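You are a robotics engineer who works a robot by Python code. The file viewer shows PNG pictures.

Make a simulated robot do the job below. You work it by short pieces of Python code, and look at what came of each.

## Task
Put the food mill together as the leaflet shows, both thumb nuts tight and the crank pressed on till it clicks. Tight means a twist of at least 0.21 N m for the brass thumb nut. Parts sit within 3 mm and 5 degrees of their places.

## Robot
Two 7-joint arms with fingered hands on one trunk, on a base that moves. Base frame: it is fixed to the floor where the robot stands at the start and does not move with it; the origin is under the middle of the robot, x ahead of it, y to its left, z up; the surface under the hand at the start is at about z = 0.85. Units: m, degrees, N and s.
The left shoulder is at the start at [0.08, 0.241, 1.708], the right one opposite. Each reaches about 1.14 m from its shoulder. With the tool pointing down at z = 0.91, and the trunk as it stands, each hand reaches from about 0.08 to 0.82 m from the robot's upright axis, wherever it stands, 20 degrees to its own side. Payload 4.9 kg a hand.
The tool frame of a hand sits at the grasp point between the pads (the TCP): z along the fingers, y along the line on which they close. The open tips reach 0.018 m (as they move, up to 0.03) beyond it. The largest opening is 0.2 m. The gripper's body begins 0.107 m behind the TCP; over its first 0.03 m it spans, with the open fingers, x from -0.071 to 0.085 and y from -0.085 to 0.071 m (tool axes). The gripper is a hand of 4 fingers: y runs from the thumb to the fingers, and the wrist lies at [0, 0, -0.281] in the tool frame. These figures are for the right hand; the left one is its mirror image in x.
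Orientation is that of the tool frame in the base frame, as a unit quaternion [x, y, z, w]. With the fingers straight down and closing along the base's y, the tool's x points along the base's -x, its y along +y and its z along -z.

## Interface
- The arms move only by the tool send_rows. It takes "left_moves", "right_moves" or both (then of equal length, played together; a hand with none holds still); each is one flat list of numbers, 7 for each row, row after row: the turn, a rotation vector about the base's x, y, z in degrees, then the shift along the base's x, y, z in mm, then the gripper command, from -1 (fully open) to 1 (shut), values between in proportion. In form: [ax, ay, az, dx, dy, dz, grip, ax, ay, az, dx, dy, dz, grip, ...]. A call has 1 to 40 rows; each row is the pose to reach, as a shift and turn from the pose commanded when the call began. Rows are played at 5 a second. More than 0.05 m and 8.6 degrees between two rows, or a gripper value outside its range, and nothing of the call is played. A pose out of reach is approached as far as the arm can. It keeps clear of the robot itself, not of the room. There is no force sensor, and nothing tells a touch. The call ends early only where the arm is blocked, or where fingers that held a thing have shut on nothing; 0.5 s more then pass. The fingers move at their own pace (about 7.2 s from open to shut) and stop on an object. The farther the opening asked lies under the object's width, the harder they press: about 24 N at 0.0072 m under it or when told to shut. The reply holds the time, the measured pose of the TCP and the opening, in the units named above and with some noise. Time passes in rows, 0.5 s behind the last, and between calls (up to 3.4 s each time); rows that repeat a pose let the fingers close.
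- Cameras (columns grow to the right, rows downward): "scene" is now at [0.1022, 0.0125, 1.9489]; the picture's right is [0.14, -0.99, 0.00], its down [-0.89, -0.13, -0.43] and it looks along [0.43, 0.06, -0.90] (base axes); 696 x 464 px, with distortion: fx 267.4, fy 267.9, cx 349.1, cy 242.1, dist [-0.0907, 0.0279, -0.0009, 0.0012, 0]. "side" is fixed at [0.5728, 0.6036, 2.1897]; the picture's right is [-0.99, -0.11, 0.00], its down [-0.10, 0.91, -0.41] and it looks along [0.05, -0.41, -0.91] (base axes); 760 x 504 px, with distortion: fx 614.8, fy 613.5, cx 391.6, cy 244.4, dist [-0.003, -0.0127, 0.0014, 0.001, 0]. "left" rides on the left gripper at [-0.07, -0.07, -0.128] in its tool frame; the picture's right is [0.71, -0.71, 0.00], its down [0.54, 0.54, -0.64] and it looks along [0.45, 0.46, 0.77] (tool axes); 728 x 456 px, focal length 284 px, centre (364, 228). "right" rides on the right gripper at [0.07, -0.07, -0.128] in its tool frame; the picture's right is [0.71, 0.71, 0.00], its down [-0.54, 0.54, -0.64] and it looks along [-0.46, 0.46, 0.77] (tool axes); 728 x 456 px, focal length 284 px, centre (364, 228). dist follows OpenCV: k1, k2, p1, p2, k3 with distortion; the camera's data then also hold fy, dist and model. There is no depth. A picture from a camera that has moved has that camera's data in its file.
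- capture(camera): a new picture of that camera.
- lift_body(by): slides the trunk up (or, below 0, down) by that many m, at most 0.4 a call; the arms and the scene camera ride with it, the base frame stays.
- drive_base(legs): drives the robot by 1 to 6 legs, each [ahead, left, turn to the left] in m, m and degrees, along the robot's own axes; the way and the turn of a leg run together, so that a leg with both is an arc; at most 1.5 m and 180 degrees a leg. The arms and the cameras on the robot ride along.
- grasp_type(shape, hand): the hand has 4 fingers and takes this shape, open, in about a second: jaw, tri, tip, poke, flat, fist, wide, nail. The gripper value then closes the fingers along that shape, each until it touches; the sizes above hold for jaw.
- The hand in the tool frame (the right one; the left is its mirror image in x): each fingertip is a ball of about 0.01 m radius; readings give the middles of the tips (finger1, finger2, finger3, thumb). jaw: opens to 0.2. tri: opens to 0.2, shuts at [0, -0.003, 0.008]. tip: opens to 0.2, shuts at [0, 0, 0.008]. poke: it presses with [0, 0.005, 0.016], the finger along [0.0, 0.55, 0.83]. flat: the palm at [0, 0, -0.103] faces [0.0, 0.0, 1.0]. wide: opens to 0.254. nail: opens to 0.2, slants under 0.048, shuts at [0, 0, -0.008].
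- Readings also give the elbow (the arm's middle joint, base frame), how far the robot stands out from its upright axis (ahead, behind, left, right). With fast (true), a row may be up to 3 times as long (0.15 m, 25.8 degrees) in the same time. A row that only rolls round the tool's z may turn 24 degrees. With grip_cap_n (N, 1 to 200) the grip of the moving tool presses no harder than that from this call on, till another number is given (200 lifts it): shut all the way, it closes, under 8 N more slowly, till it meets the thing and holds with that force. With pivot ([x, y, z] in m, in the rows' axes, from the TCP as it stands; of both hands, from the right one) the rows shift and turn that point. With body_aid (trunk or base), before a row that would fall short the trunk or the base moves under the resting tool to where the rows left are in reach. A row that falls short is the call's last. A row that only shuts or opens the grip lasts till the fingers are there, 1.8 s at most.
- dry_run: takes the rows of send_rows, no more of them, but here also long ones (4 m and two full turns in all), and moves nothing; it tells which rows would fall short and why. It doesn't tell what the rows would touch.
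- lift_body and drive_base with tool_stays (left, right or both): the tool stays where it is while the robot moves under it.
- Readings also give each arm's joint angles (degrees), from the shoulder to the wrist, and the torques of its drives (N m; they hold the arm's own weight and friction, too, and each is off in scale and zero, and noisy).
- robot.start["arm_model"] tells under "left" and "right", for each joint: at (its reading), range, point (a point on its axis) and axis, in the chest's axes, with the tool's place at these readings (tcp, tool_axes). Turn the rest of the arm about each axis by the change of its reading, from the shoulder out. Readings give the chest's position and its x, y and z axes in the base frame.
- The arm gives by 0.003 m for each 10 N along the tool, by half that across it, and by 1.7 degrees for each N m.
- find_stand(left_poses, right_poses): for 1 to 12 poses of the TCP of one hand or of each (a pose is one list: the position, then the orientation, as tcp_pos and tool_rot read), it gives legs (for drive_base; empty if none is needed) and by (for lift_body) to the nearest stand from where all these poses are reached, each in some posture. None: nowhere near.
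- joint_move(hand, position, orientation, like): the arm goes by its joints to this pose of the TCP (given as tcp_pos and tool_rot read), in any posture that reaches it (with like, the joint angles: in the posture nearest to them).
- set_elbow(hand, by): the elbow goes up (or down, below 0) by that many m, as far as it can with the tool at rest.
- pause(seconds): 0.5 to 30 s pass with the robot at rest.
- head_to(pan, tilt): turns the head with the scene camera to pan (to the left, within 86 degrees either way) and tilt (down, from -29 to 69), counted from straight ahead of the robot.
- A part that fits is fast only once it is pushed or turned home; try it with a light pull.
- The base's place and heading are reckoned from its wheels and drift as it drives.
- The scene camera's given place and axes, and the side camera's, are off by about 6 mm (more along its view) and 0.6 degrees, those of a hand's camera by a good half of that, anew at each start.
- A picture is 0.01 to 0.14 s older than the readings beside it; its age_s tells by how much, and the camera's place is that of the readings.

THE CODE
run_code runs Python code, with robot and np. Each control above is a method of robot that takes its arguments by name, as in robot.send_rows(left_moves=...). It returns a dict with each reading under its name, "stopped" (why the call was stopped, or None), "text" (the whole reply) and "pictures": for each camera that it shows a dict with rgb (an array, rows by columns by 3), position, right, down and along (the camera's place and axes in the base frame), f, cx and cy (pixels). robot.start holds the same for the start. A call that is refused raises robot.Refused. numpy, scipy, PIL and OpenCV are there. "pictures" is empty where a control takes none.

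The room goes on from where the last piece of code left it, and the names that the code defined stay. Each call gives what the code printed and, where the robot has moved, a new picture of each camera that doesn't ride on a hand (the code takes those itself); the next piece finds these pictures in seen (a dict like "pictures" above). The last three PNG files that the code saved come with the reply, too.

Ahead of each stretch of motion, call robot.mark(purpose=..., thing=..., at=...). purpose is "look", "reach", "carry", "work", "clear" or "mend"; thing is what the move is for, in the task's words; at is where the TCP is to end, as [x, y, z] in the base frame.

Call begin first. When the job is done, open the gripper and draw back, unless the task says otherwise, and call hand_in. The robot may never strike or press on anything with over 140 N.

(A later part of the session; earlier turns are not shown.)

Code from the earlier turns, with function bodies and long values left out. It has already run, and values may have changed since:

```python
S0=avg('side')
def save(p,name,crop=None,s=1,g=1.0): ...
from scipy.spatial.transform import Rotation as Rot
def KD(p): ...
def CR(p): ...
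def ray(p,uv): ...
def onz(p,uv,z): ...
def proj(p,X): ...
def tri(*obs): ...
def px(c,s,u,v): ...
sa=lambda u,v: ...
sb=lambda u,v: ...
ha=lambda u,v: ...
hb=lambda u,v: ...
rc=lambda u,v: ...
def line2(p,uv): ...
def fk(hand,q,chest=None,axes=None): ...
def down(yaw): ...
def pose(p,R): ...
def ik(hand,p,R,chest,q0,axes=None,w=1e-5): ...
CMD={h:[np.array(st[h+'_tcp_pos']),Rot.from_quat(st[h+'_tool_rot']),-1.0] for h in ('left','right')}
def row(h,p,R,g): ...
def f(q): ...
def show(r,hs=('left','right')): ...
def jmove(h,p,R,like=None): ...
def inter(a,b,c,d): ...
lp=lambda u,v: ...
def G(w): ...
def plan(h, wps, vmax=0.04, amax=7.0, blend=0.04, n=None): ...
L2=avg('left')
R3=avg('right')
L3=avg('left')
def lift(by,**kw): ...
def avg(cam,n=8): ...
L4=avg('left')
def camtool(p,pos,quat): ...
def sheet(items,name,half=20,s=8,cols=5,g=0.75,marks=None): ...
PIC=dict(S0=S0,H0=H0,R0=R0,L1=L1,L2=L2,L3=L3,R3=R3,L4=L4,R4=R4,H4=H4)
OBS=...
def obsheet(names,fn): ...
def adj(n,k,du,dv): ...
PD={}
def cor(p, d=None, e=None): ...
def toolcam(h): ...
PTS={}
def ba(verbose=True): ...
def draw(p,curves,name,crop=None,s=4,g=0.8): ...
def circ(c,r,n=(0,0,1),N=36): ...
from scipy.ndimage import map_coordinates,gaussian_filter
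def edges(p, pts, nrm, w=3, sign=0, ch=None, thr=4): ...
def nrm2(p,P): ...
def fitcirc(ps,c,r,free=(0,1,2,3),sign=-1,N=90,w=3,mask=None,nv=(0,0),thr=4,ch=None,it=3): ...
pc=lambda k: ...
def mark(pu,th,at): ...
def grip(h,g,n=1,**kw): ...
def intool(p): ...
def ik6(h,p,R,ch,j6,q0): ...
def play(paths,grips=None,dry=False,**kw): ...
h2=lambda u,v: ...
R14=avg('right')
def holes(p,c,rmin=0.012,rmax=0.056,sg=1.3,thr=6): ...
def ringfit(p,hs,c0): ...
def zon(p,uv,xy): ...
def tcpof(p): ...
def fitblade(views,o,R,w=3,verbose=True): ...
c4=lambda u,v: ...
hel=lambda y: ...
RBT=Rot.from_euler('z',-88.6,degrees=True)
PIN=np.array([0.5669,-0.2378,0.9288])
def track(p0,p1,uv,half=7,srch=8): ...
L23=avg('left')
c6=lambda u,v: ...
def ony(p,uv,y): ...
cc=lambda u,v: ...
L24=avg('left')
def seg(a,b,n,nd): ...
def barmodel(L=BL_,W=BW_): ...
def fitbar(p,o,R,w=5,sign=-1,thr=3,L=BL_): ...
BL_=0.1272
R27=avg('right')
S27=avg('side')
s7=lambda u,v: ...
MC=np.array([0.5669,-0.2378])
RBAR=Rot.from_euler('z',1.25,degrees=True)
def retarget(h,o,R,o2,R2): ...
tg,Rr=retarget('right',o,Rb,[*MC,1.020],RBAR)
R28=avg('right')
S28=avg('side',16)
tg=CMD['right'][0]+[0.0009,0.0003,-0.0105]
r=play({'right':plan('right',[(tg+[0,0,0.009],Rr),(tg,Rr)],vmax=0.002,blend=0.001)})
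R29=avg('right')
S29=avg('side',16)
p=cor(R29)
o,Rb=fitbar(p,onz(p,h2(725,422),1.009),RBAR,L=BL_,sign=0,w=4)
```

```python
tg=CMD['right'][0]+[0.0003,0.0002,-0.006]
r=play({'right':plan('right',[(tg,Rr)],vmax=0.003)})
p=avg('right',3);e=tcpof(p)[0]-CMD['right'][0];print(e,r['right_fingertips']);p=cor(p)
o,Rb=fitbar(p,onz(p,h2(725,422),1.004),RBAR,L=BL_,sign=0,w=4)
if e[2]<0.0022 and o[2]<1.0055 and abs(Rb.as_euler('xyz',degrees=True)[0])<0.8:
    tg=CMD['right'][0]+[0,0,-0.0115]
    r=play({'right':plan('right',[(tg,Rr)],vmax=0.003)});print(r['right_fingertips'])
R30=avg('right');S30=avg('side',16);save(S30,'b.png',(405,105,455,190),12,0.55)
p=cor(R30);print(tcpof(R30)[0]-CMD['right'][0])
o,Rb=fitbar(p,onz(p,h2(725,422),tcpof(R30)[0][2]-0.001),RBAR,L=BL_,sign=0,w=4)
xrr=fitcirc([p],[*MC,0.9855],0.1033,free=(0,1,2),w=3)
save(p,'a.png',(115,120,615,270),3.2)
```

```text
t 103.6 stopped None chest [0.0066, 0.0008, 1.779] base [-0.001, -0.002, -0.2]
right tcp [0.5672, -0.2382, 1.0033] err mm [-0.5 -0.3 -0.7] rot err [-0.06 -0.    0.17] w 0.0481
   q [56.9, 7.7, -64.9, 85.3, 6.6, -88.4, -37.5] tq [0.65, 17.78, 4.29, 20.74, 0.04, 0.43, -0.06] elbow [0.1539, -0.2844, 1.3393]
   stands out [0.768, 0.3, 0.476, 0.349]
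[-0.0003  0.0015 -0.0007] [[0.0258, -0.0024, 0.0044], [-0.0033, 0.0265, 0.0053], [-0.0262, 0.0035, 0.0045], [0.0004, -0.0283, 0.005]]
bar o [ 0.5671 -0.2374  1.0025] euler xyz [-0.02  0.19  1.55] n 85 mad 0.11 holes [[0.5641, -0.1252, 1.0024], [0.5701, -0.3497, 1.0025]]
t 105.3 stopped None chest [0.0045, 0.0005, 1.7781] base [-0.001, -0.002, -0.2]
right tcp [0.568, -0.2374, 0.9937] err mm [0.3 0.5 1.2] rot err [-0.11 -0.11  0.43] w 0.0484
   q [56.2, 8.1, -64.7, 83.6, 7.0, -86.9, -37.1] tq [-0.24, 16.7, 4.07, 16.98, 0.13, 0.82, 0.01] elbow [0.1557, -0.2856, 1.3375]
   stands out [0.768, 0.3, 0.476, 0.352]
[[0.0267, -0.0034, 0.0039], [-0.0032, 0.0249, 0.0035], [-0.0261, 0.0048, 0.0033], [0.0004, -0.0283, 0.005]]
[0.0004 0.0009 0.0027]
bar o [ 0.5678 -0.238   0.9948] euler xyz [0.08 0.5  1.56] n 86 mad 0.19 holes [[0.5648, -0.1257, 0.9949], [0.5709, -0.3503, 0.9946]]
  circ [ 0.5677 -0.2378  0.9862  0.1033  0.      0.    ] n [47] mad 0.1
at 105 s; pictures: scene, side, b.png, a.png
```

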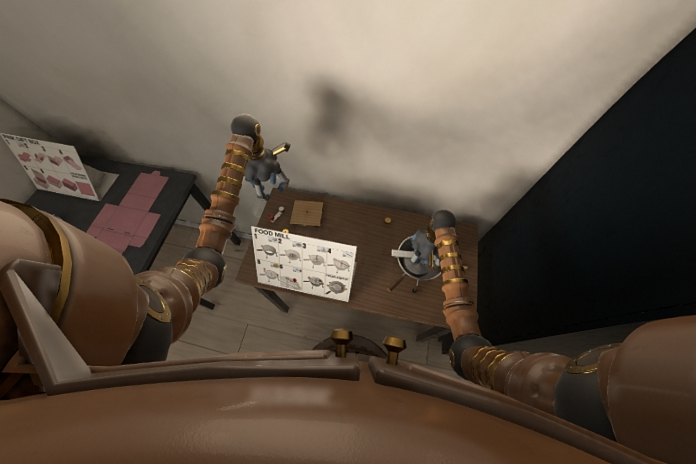

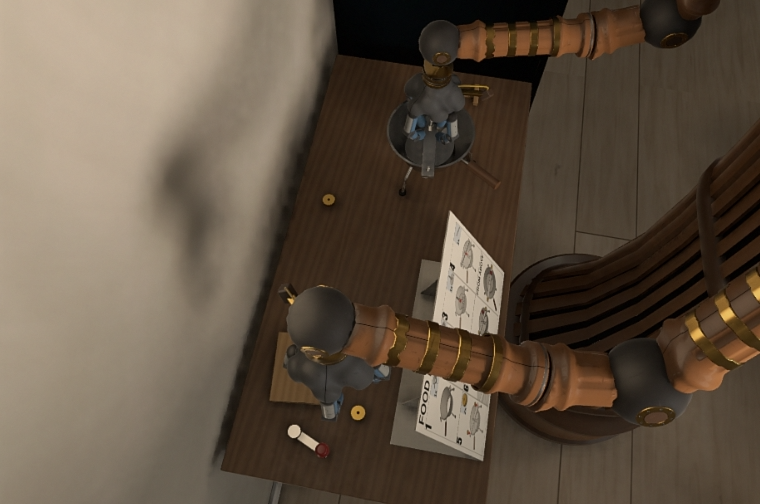

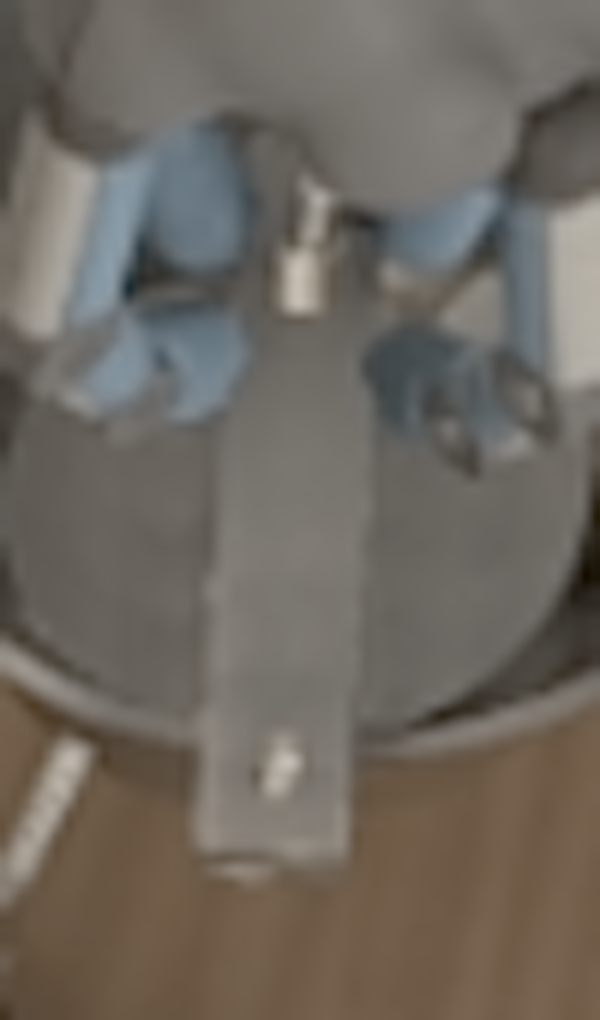

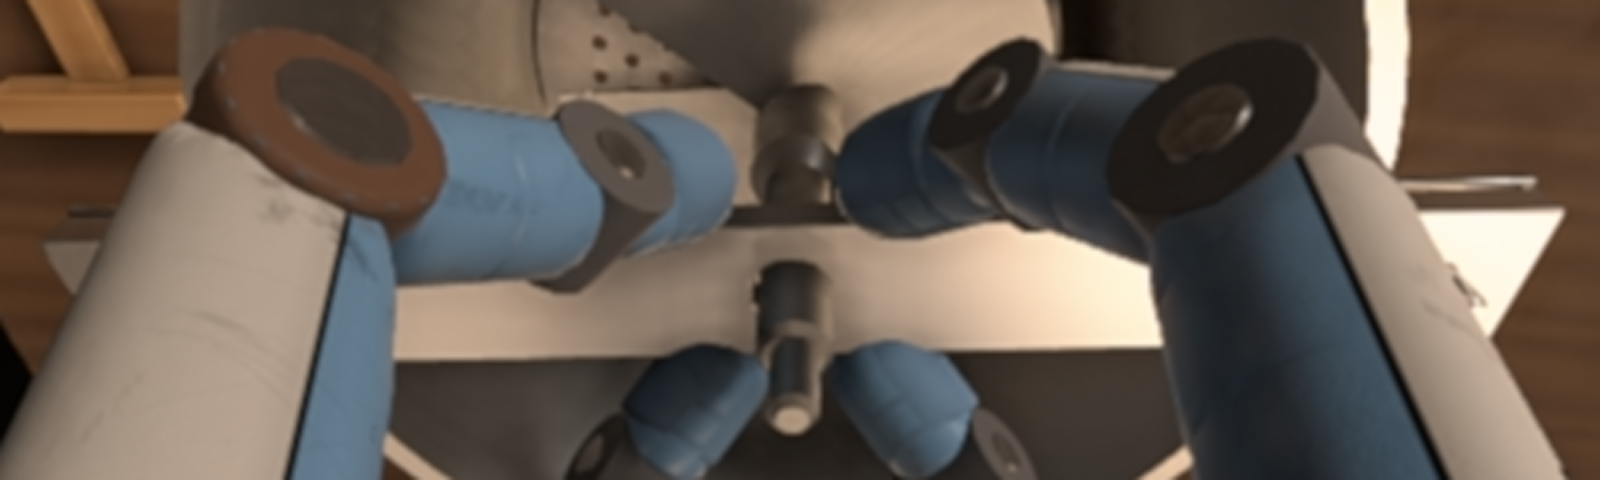

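```python
mark('clear','cross bar',[*MC,1.07])
p0=CMD['right'][0]+[0,0,0.0015]
r=play({'right':[(p0,Rr)]*2},{'right':[1,G(0.068)]});print(r['right_fingertips'])
r=play({'right':plan('right',[(p0+[0,0,0.075],Rr)],vmax=0.02)})
R31=avg('right');S31=avg('side');H31=avg('scene');save(R31,'a.png',None,2)
sheet([(L2,OBS['nut1']['L2'],'L2'),(L3,OBS['nut1']['L3'],'L3'),(L4,(55,128),'L4'),(R14,OBS['nut1']['R14'],'R14'),(L23,OBS['nut1']['L23'],'L23'),(R3,OBS['nut1']['R3'],'R3')],'b.png',half=20,s=11,cols=3,g=0.55)
xn=fitcirc([pc(k) for k in ('R3','R0','L3','L23','R14','S0')],PTS['nut1'],0.0165,ch=[1,1,-1],N=40,w=2.5)
print(tri((cor(L24),px((0,0),1.5,554,138.5)),(pc('S0'),sb(588,585)[1])))
```

```text
t 106.8 stopped None chest [0.0068, 0.0002, 1.7787] base [-0.001, -0.002, -0.2]
right tcp [0.5664, -0.2376, 0.9921] err mm [-1.3  0.3 -1.9] rot err [-0.11 -0.11  0.32] w 0.0687
   q [56.6, 7.7, -64.7, 83.8, 6.6, -86.8, -37.4] tq [-0.22, 17.25, 4.13, 18.44, 0.19, 0.11, -0.03] elbow [0.1544, -0.284, 1.3411]
   stands out [0.768, 0.3, 0.476, 0.349]
[[0.0435, -0.0007, 0.007], [-0.0001, 0.0425, 0.0079], [-0.0431, -0.0001, 0.008], [-0.0003, -0.0424, 0.0085]]
t 108.3 stopped None chest [0.0069, 0.0001, 1.7787] base [-0.001, -0.002, -0.2]
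right tcp [0.5677, -0.2385, 1.0701] err mm [ 0.  -0.6  1.1] rot err [-0.04 -0.26  0.43] w 0.0679
   q [59.1, 7.0, -65.5, 95.0, 6.1, -97.5, -37.8] tq [0.78, 15.8, 4.1, 19.06, 0.09, 0.15, -0.04] elbow [0.1505, -0.2846, 1.3366]
   stands out [0.768, 0.3, 0.476, 0.347]
  circ [ 0.7959 -0.0932  0.8661  0.015   0.      0.    ] n [40, 40, 40, 40, 40, 40] mad 0.19
(array([0.6588, 0.3985, 0.8676]), [np.float64(1.3), np.float64(1.3)])
at 108 s; pictures: scene, side, a.png, b.png
```

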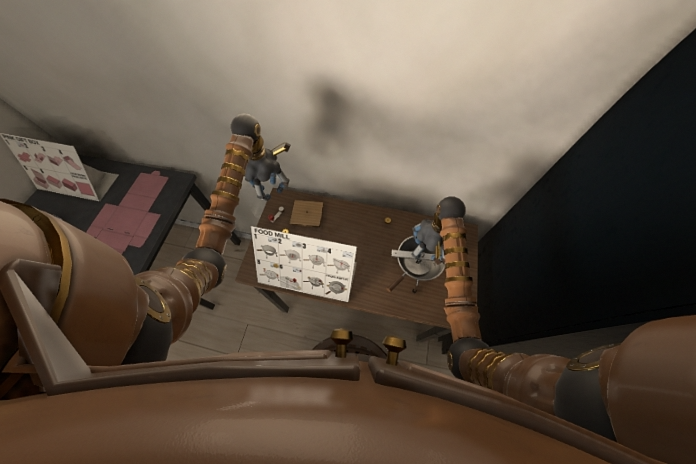

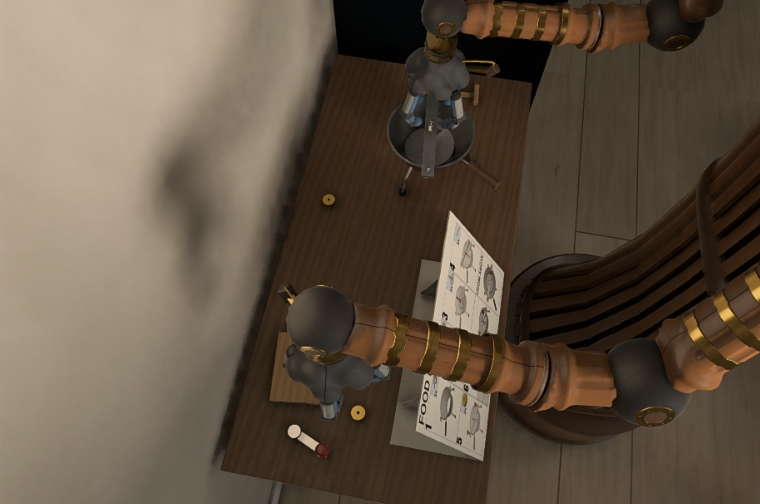

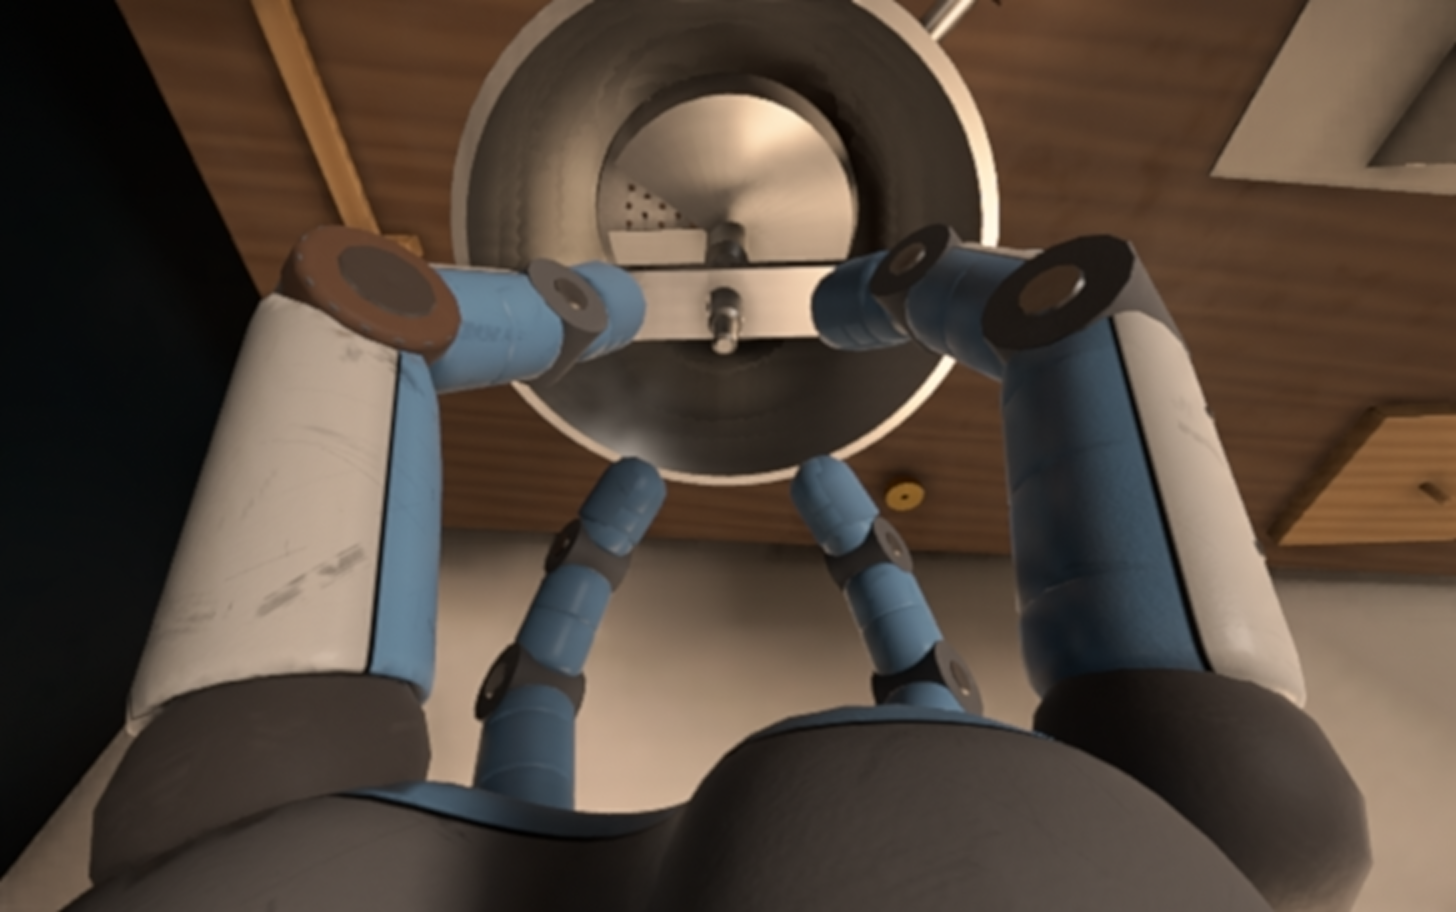

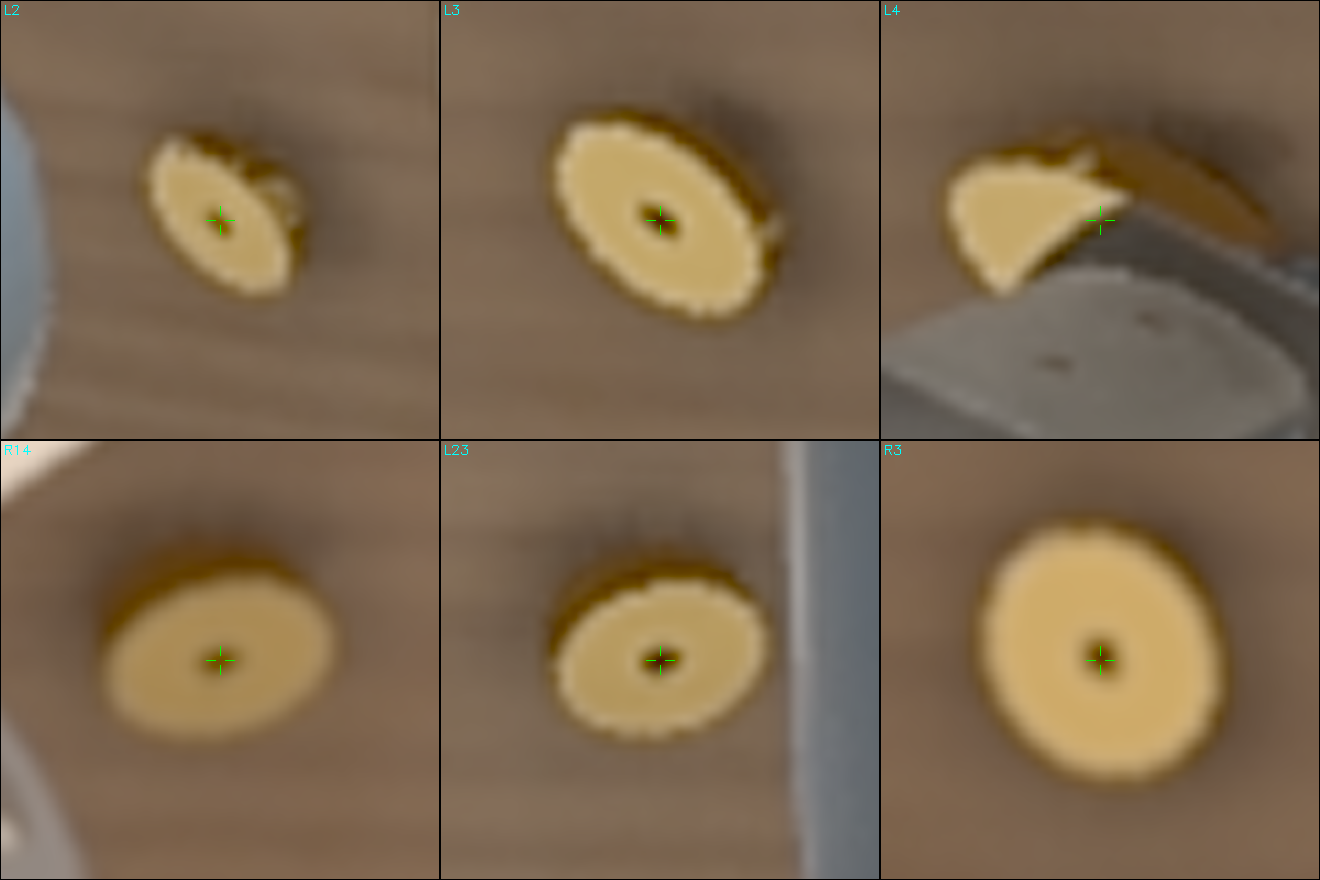

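```python
N1=np.array([0.7959,-0.0932,0.8661]);N2=np.array([0.6588,0.3985,0.8665])
mark('reach','thumb nut',[*N1[:2],0.871])
pr=plan('right',[([0.785,-0.095,1.165],down(35))],n=16)
play({'right':pr},dry=True)
r=play({'right':pr},{'right':G(0.05)})
r=lift(-0.225);print(r['stands out'])
R32=avg('right');L32=avg('left');save(R32,'a.png',None,2);save(L32,'b.png',None,2)
```

```text
16 rows: every row is in reach
right fingertips at the last pose, as now bent (base frame): [[0.749, -0.12, 1.156], [0.76, -0.059, 1.157], [0.82, -0.069, 1.157], [0.81, -0.13, 1.156]]
t 111.8 stopped None chest [0.0093, 0.0008, 1.7798] base [-0.001, -0.002, -0.2]
right tcp [0.7847, -0.0934, 1.1656] err mm [-0.3  1.6  0.6] rot err [ 0.14 -0.07  0.38] w 0.0508
   q [17.2, 49.1, -65.2, 60.4, 43.4, -86.8, -90.4] tq [1.29, 46.17, 11.73, 14.34, -0.05, 0.17, -0.01] elbow [0.4238, -0.3098, 1.4988]
   stands out [0.862, 0.3, 0.477, 0.401]
t 115.2 stopped None chest [0.0077, 0.0005, 1.5534] base [-0.001, -0.002, -0.2]
left tcp [0.6749, 0.3915, 0.9752] err mm [-0.1  1.5  0.2] rot err [ 0.    0.11 -0.34] w 0.0499
   q [48.5, 29.1, -49.3, 88.2, 22.6, -106.8, 93.4] tq [2.23, 16.82, 7.05, 15.99, -0.06, -0.07, 0.3] elbow [0.2609, 0.4021, 1.1762]
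right tcp [0.7844, -0.0944, 0.9403] err mm [-0.6  0.6  0.3] rot err [ 0.29 -0.15  0.28] w 0.0508
   q [17.4, 49.5, -66.0, 60.3, 44.1, -86.4, -90.0] tq [-0.04, 47.28, 12.37, 13.55, 0.19, 0.17, -0.09] elbow [0.425, -0.3097, 1.2745]
[0.862, 0.3, 0.476, 0.402]
at 115 s; pictures: scene, side, a.png, b.png
```

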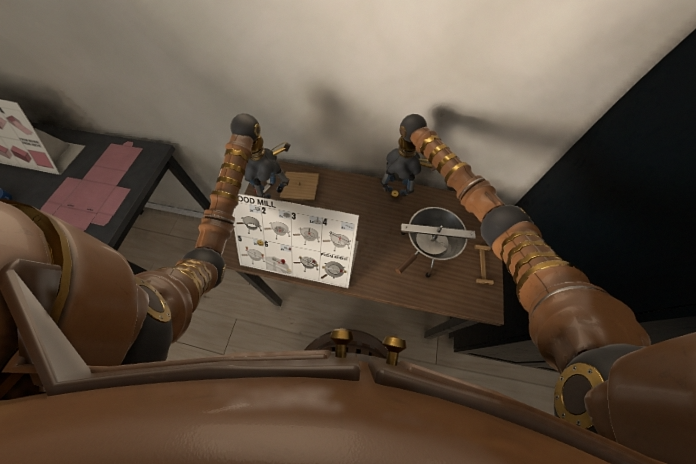

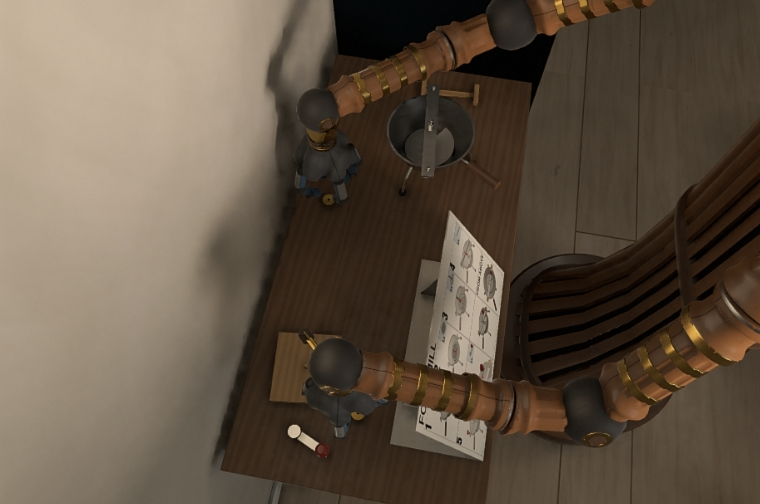

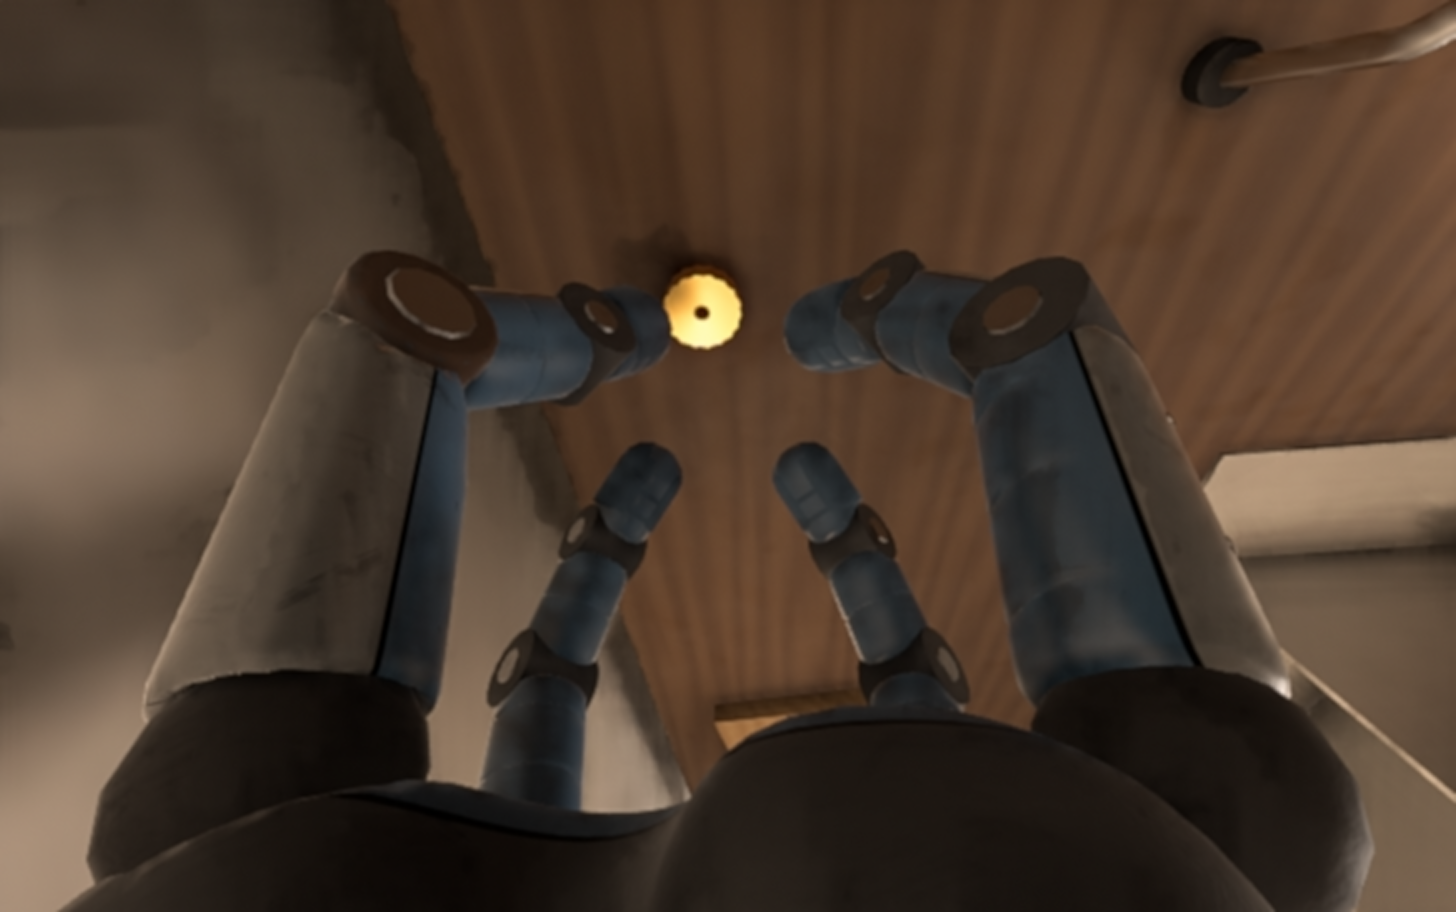

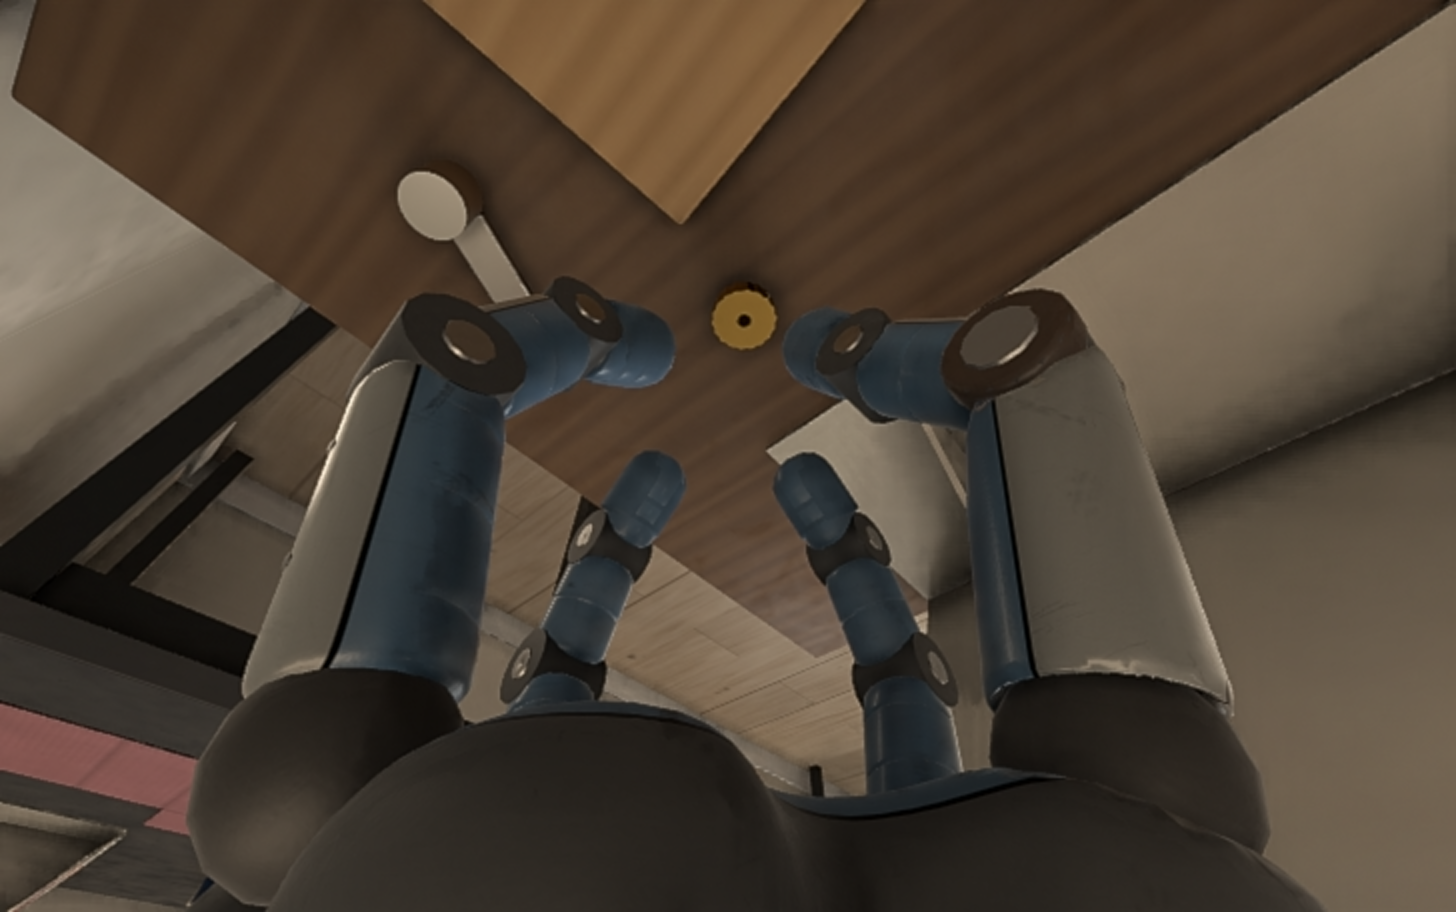

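```python
PIC.update(R32=R32,L32=L32,L24=L24,R31=R31)
def blob(p,uv,r=4,sg=1.2,sign=-1):
    g=gaussian_filter(np.asarray(p['rgb'],float)[...,:2].mean(2),sg)*sign
    t=np.arange(-r,r+.01,.05);U,V=np.meshgrid(uv[0]+t,uv[1]+t);m=map_coordinates(g,[V,U],order=3);i=np.unravel_index(m.argmax(),m.shape);return (U[i],V[i])
q15=lambda u,v:px((0,0),1.5,u,v)
OBS['nut1'].update(R32=blob(R32,h2(702,312),2,2),R31=blob(R31,h2(904,496),2))
OBS['nut2']=dict(S0=blob(S0,sb(588,585)[1],2),L24=blob(L24,q15(554,138.5),2),L32=blob(L32,h2(744,320),2,2))
OBS['hub'].update(L24=q15(420,81),L32=h2(432.5,206.5));OBS['b3'].update(L24=q15(526.5,91),L32=h2(681,224.5));OBS['stand']['R32']=h2(1221,456)
OBS['tc2']=dict(S0=(532,83.3),R15=h2(1328,103))
OBS['tc'].update(L24=q15(244,35),L32=h2(11,96))
ba(['nut1','nut2','hub','studL','studR','tc','tc2','stand','b3'])
for k in ('R32','L32'):
    n='nut1' if k[0]=='R' else 'nut2'
    X=PTS[n];u=OBS[n][k];draw(pc(k),[circ(X,0.016),(circ(X-[0,0,0.012],0.016),(255,0,0)),(circ(X-[0,0,0.016],0.016),(0,150,255))],'a.png' if k[0]=='R' else 'b.png',(int(u[0])-30,int(u[1])-35,int(u[0])+30,int(u[1])+25),14,0.5)
X=PTS['nut1'];draw(pc('L4'),[circ(X,0.016),(circ(X-[0,0,0.012],0.016),(255,0,0)),(circ(X-[0,0,0.016],0.016),(0,150,255))],'c.png',(30,105,90,155),14,0.5)
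```

```text
left [-0.21 -0.46 -7.39 -0.04 -0.19 -0.25] sd [0.36 0.43 0.64 0.08 0.06 0.06]
right [-0.71  2.18  1.07 -0.14  0.25  0.21] sd [0.36 0.4  0.62 0.07 0.06 0.06]
scene [ 1.02  0.32 -4.41 -0.26  0.34 -0.11] sd [2.92 2.73 1.74 0.16 0.15 0.1 ]
side [-0.93 -0.49 12.21  0.07  0.44  0.08] sd [3.08 2.71 1.53 0.11 0.13 0.06]
nut1 [ 0.7951 -0.0932  0.8668] [0.5 0.4 0.8] {'S0': 0.2, 'H0': 0.4, 'R0': 0.1, 'R3': 0.5, 'L3': 0.3, 'L2': 0.2, 'H4': 0.2, 'R14': 0.2, 'L23': 0.1, 'R27': 0.5, 'R32': 0.1, 'R31': 0.2}
hub [0.7829 0.4506 0.8723] [0.5 0.5 0.9] {'S0': 0.4, 'H0': 0.2, 'R0': 0.4, 'L4': 0.2, 'R3': 0.2, 'L3': 0.3, 'L2': 0.2, 'L24': 0.5, 'L32': 0.3}
b3 [0.707  0.388  0.8666] [0.4 0.4 1. ] {'S0': 0.9, 'R0': 0.3, 'L4': 0.1, 'L2': 0.1, 'L24': 0.3, 'L32': 0.1}
tc [0.9223 0.541  0.8491] [0.7 0.7 1.1] {'S0': 0.7, 'H0': 0.1, 'R3': 0.0, 'L3': 0.5, 'L2': 0.2, 'H4': 0.8, 'L24': 0.6, 'L32': 0.2}
studL [ 0.5639 -0.126   1.0046] [0.4 0.3 0.7] {'S0': 0.1, 'H0': 0.4, 'R0': 0.6, 'R8': 0.2, 'R9': 0.4, 'R11': 0.1, 'L19': 0.1}
studR [ 0.569  -0.3504  1.0052] [0.3 0.4 0.7] {'S0': 0.7, 'H0': 0.4, 'R9': 1.0, 'R11': 0.3, 'R15': 0.2, 'L19': 0.4, 'R23': 0.2}
stand [0.557  0.0338 0.8536] [0.4 0.6 1. ] {'L19': 0.3, 'R14': 0.3, 'R9': 0.2, 'R0': 0.5, 'L23': 0.5, 'R27': 0.1, 'R32': 0.2}
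nut2 [0.6588 0.399  0.8692] [0.6 0.6 1.7] {'S0': 0.1, 'L24': 0.2, 'L32': 0.1}
tc2 [ 0.3065 -0.5164  0.8484] [1.3 0.6 1.4] {'S0': 0.2, 'R15': 0.0}
at 115 s; pictures: a.png, b.png, c.png
```

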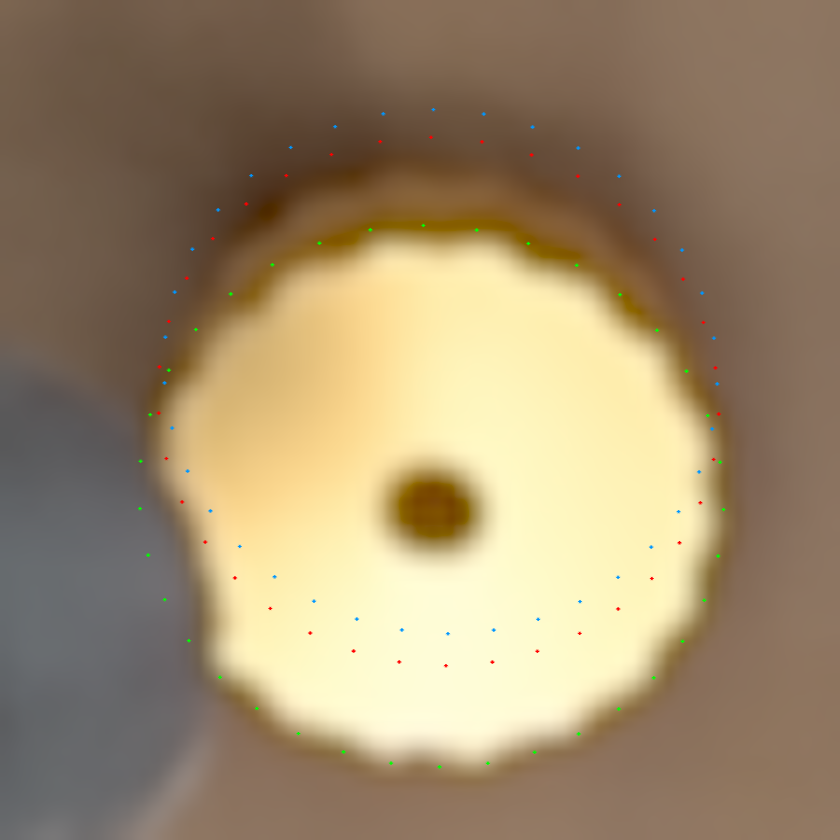

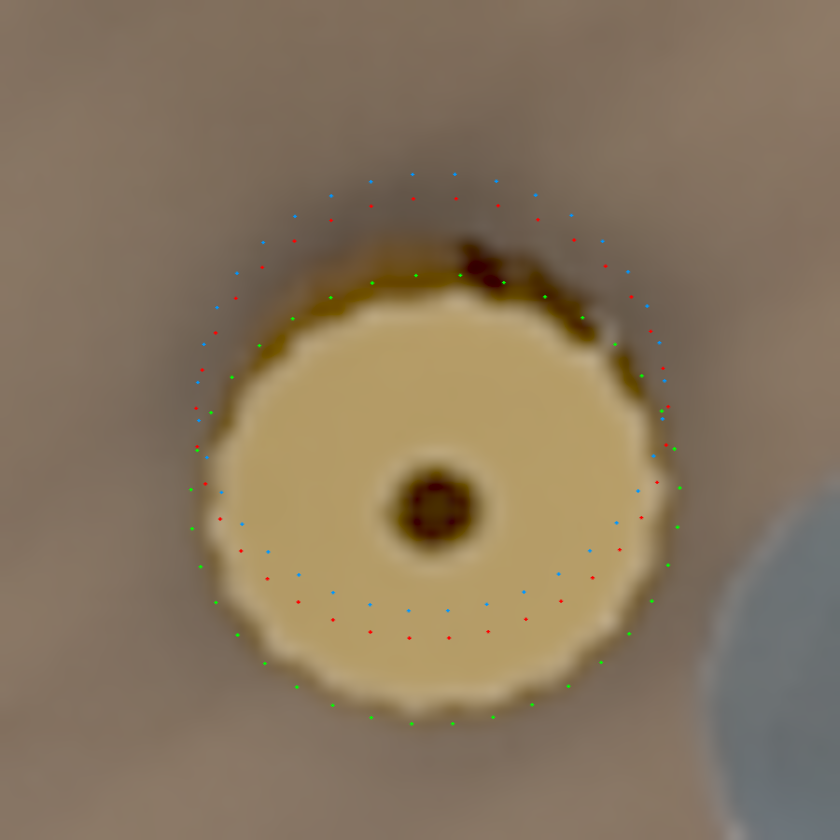

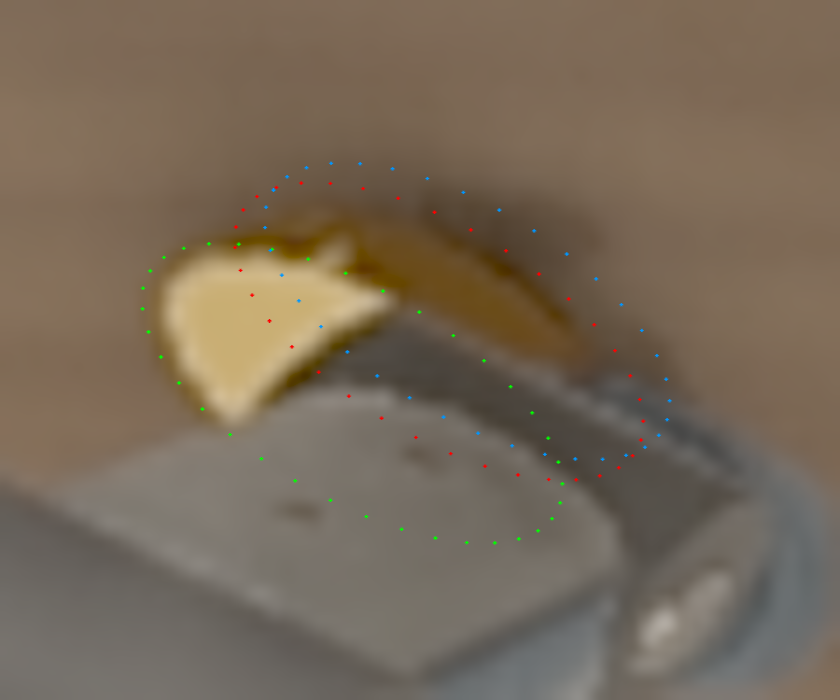

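```python
N1=PTS['nut1'].copy();N2=np.r_[PTS['nut2'][:2],0.8675]
Rn=Rot.from_rotvec([-0.2,0.1,0],degrees=True)*down(35)
pg=np.array([N1[0]+0.0004,N1[1]-0.0008,0.8708])
r=play({'right':plan('right',[(pg+[0,0,0.03],Rn),(pg,Rn)],vmax=0.012,blend=0.015)},{'right':G(0.042)})
R33=avg('right');save(R33,'a.png',(280,130,450,280),6,0.7);print(r['right_fingertips'])
tp,tR=tcpof(R33);xn=fitcirc([R33],N1,0.0153,free=(0,1,2),ch=[1,1,-1],N=60,w=4);print(tp,xn[:3]-tp)
print(onz(cor(R33),blob(R33,proj(cor(R33),xn[:3])[0],2,2.5),N1[2])-tp)
```

```text
t 117.4 stopped None chest [0.0082, 0.0009, 1.5534] base [-0.001, -0.002, -0.2]
right tcp [0.797, -0.0925, 0.8712] err mm [1.5 1.5 0.4] rot err [ 0.42 -0.03  0.17] w 0.0402
   q [10.1, 49.8, -64.0, 44.2, 44.9, -76.4, -95.3] tq [1.01, 48.39, 9.61, 13.12, -0.03, 0.01, -0.02] elbow [0.4345, -0.2669, 1.2809]
   stands out [0.87, 0.3, 0.477, 0.358]
[[0.03, 0.0001, 0.0088], [0.0001, 0.0301, 0.0076], [-0.03, -0.0004, 0.008], [0.0009, -0.0309, 0.0083]]
  circ [ 0.7956 -0.0926  0.8643  0.0153  0.      0.    ] n [60] mad 0.19
[ 0.7967 -0.0931  0.8712] [-0.001   0.0005 -0.0069]
[-0.0015 -0.0015 -0.0044]
at 117 s; pictures: scene, side, a.png
```

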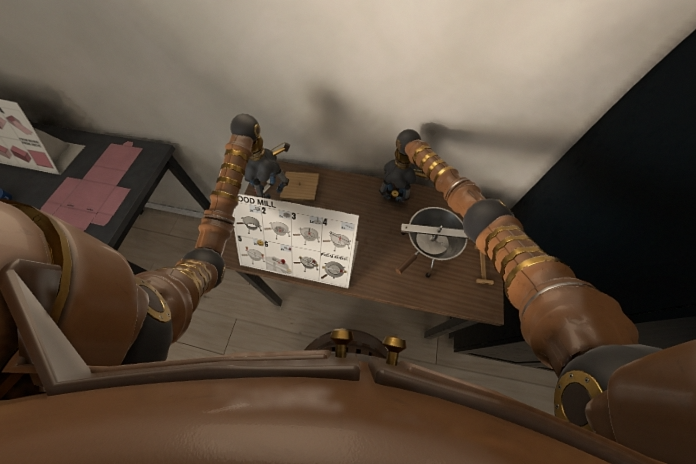

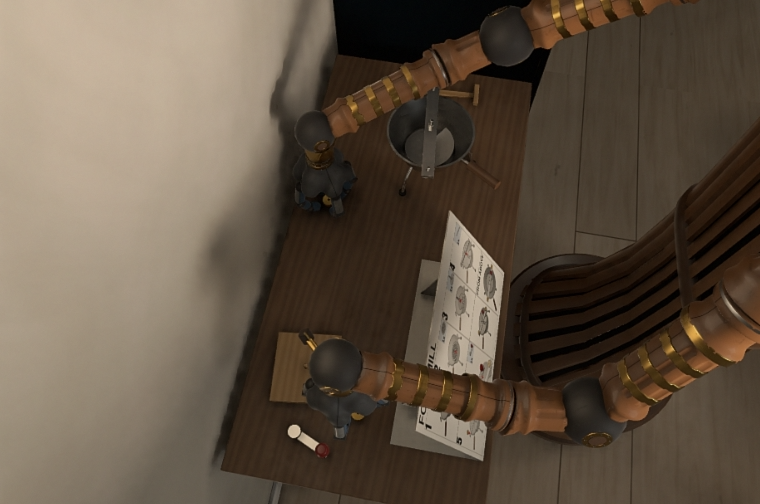

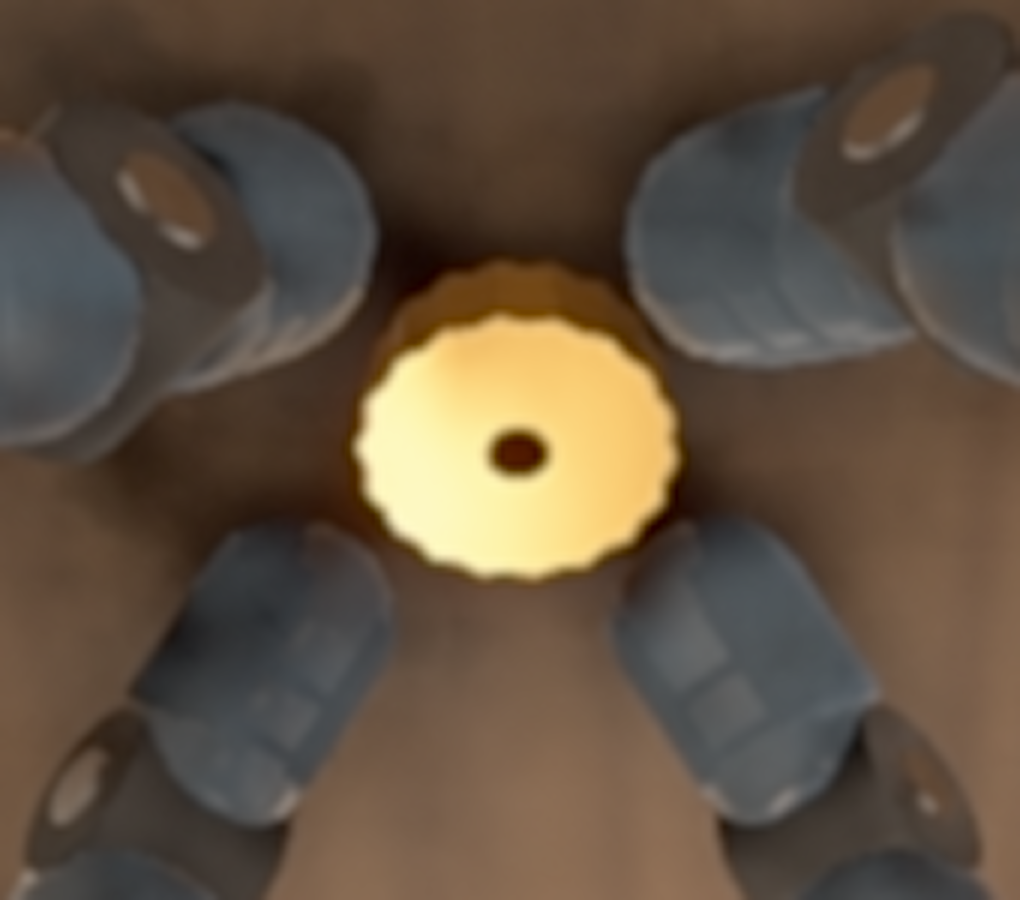

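```python
tg=CMD['right'][0]+[-0.0013,-0.0008,-0.001]
r=play({'right':[(tg,Rn)]*3},{'right':[G(0.04),1,1]},grip_cap_n=12);print(r['right_fingertips'])
mark('carry','thumb nut',[*PTS['studL'][:2],1.024])
r=play({'right':plan('right',[(tg+[0,0,0.025],Rn)],vmax=0.008)});print(r['right_fingertips'])
R34=avg('right');save(R34,'a.png',(280,130,450,280),6,0.7)
t=intool(R34);xt=fitcirc([t],[0,0,0.003],0.015,free=(0,1,2,4,5),ch=[1,1,-1],N=72,w=4)
t=intool(R33);x_=fitcirc([t],[0,0,0.004],0.015,free=(0,1,2,4,5),ch=[1,1,-1],N=72,w=4)
```

```text
t 118.9 stopped None chest [0.0082, 0.0007, 1.5533] base [-0.001, -0.002, -0.2]
right tcp [0.7947, -0.095, 0.8701] err mm [ 0.5 -0.2  0.3] rot err [ 0.34 -0.17  0.17] w 0.0216
   q [10.4, 49.5, -64.1, 44.5, 44.7, -76.4, -95.2] tq [0.42, 48.01, 9.78, 13.18, 0.14, 0.06, -0.04] elbow [0.4334, -0.2681, 1.2762]
   stands out [0.866, 0.3, 0.477, 0.359]
[[0.0213, -0.0002, 0.0077], [-0.0007, 0.0208, 0.0079], [-0.0206, 0.0004, 0.0074], [-0.0005, -0.0202, 0.0075]]
t 120.4 stopped None chest [0.0082, 0.0008, 1.5533] base [-0.001, -0.002, -0.2]
right tcp [0.7953, -0.0936, 0.8953] err mm [1.1 1.2 0.5] rot err [ 0.42 -0.03  0.17] w 0.0216
   q [12.8, 49.5, -64.2, 50.0, 44.0, -80.2, -93.6] tq [0.48, 48.27, 10.65, 14.06, -0.01, 0.05, -0.04] elbow [0.4323, -0.2822, 1.2762]
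   stands out [0.866, 0.3, 0.477, 0.374]
[[0.0213, -0.0002, 0.0077], [-0.0007, 0.0208, 0.0079], [-0.0206, 0.0004, 0.0074], [-0.0005, -0.0202, 0.0075]]
  circ [-0.0007  0.0013  0.0041  0.015  -0.0049 -0.0097] n [72] mad 0.47
  circ [ 0.0021 -0.0007  0.0037  0.015   0.0107 -0.0052] n [72] mad 0.22
at 120 s; pictures: scene, side, a.png
```

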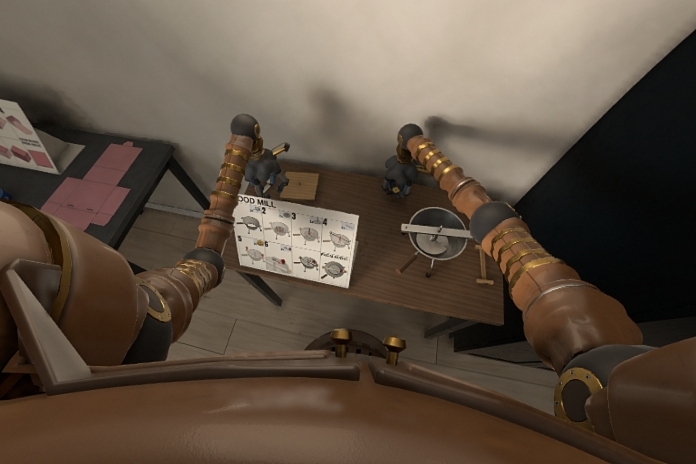

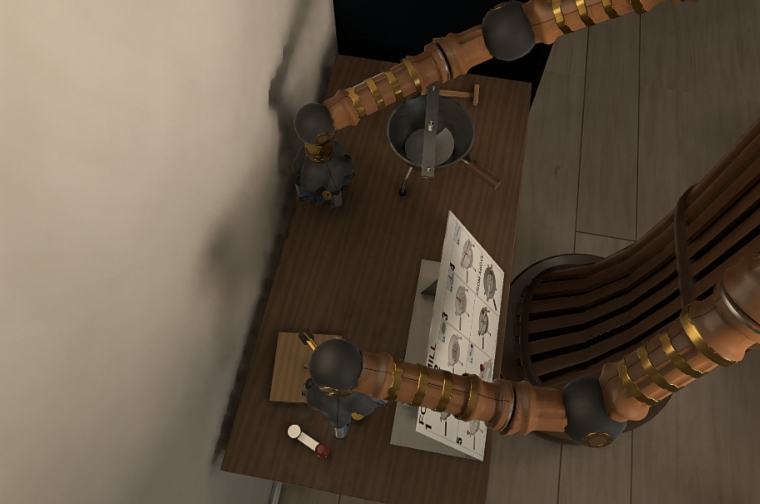

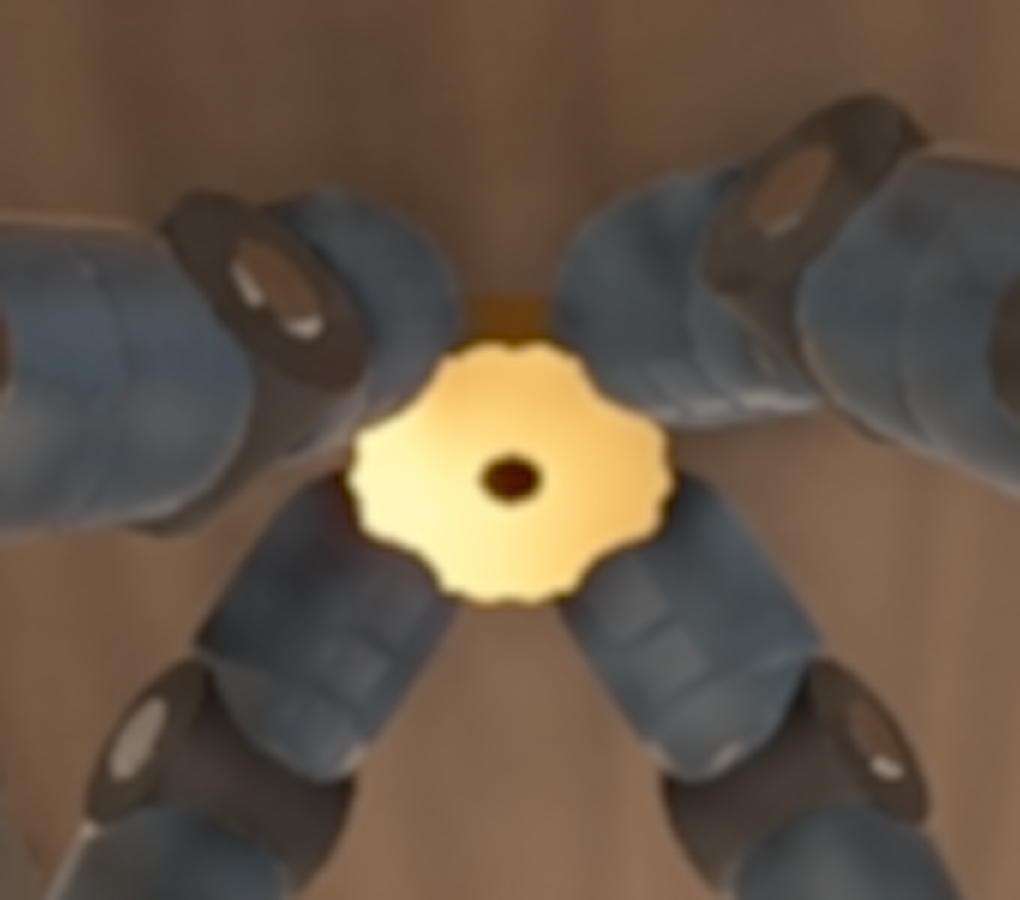

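```python
def nutfit(p,c,free=(0,1,2),held=True,w=3):
    p=cor(p);c=np.array(c,float);u=blob(p,proj(p,c)[0],5,2.5);c=onz(p,u,c[2])
    def mask(j,P,uv):
        if not held: return np.ones(len(P),bool)
        d=P-P.mean(0);rt=np.array(p['right']);a=np.degrees(np.arctan2(d[:,1],d[:,0])-np.arctan2(rt[1],rt[0]))%90
        return (a<19)|(a>71)
    x=fitcirc([p],c,0.015,free=free,ch=[1,1,-1],N=120,w=w,mask=mask)
    print('   hole px',np.round(u,2),'->',onz(p,u,x[2]));return x,u
xt,ut=nutfit(intool(R34),[0,0,0.003])
SL=PTS['studL'].copy();SR=PTS['studR'].copy()
tg=np.r_[SL[:2],1.036];Rs=down(110)
pr=plan('right',[([0.775,-0.096,1.05],down(45)),([*SL[:2],1.055],Rs),(tg,Rs)],vmax=0.03,blend=0.025)
play({'right':pr},dry=True)
r=play({'right':pr})
R35=avg('right');S35=avg('side',16);save(R35,'a.png',None,2);save(S35,'b.png',(395,125,465,195),12,0.55)
```

```text
circ [-0.0001  0.0007  0.003   0.015   0.      0.    ] n [52] mad 0.22
   hole px [364.89 209.38] -> [0.0001 0.0006 0.003 ]
20 rows: every row is in reach
right fingertips at the last pose, as now bent (base frame): [[0.571, -0.145, 1.028], [0.544, -0.132, 1.028], [0.556, -0.106, 1.028], [0.583, -0.118, 1.028]]
t 125.3 stopped None chest [0.0062, 0.0006, 1.5533] base [-0.001, -0.002, -0.2]
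right tcp [0.5642, -0.1242, 1.036] err mm [0.3 1.8 0. ] rot err [-0.14  0.8   0.2 ] w 0.0216
   q [47.9, 54.5, -97.2, 112.3, 54.9, -97.5, -135.7] tq [0.31, 31.79, 16.06, 11.5, -0.03, 0.04, -0.04] elbow [0.3525, -0.4839, 1.2882]
   stands out [0.768, 0.3, 0.476, 0.566]
at 125 s; pictures: scene, side, a.png, b.png
```

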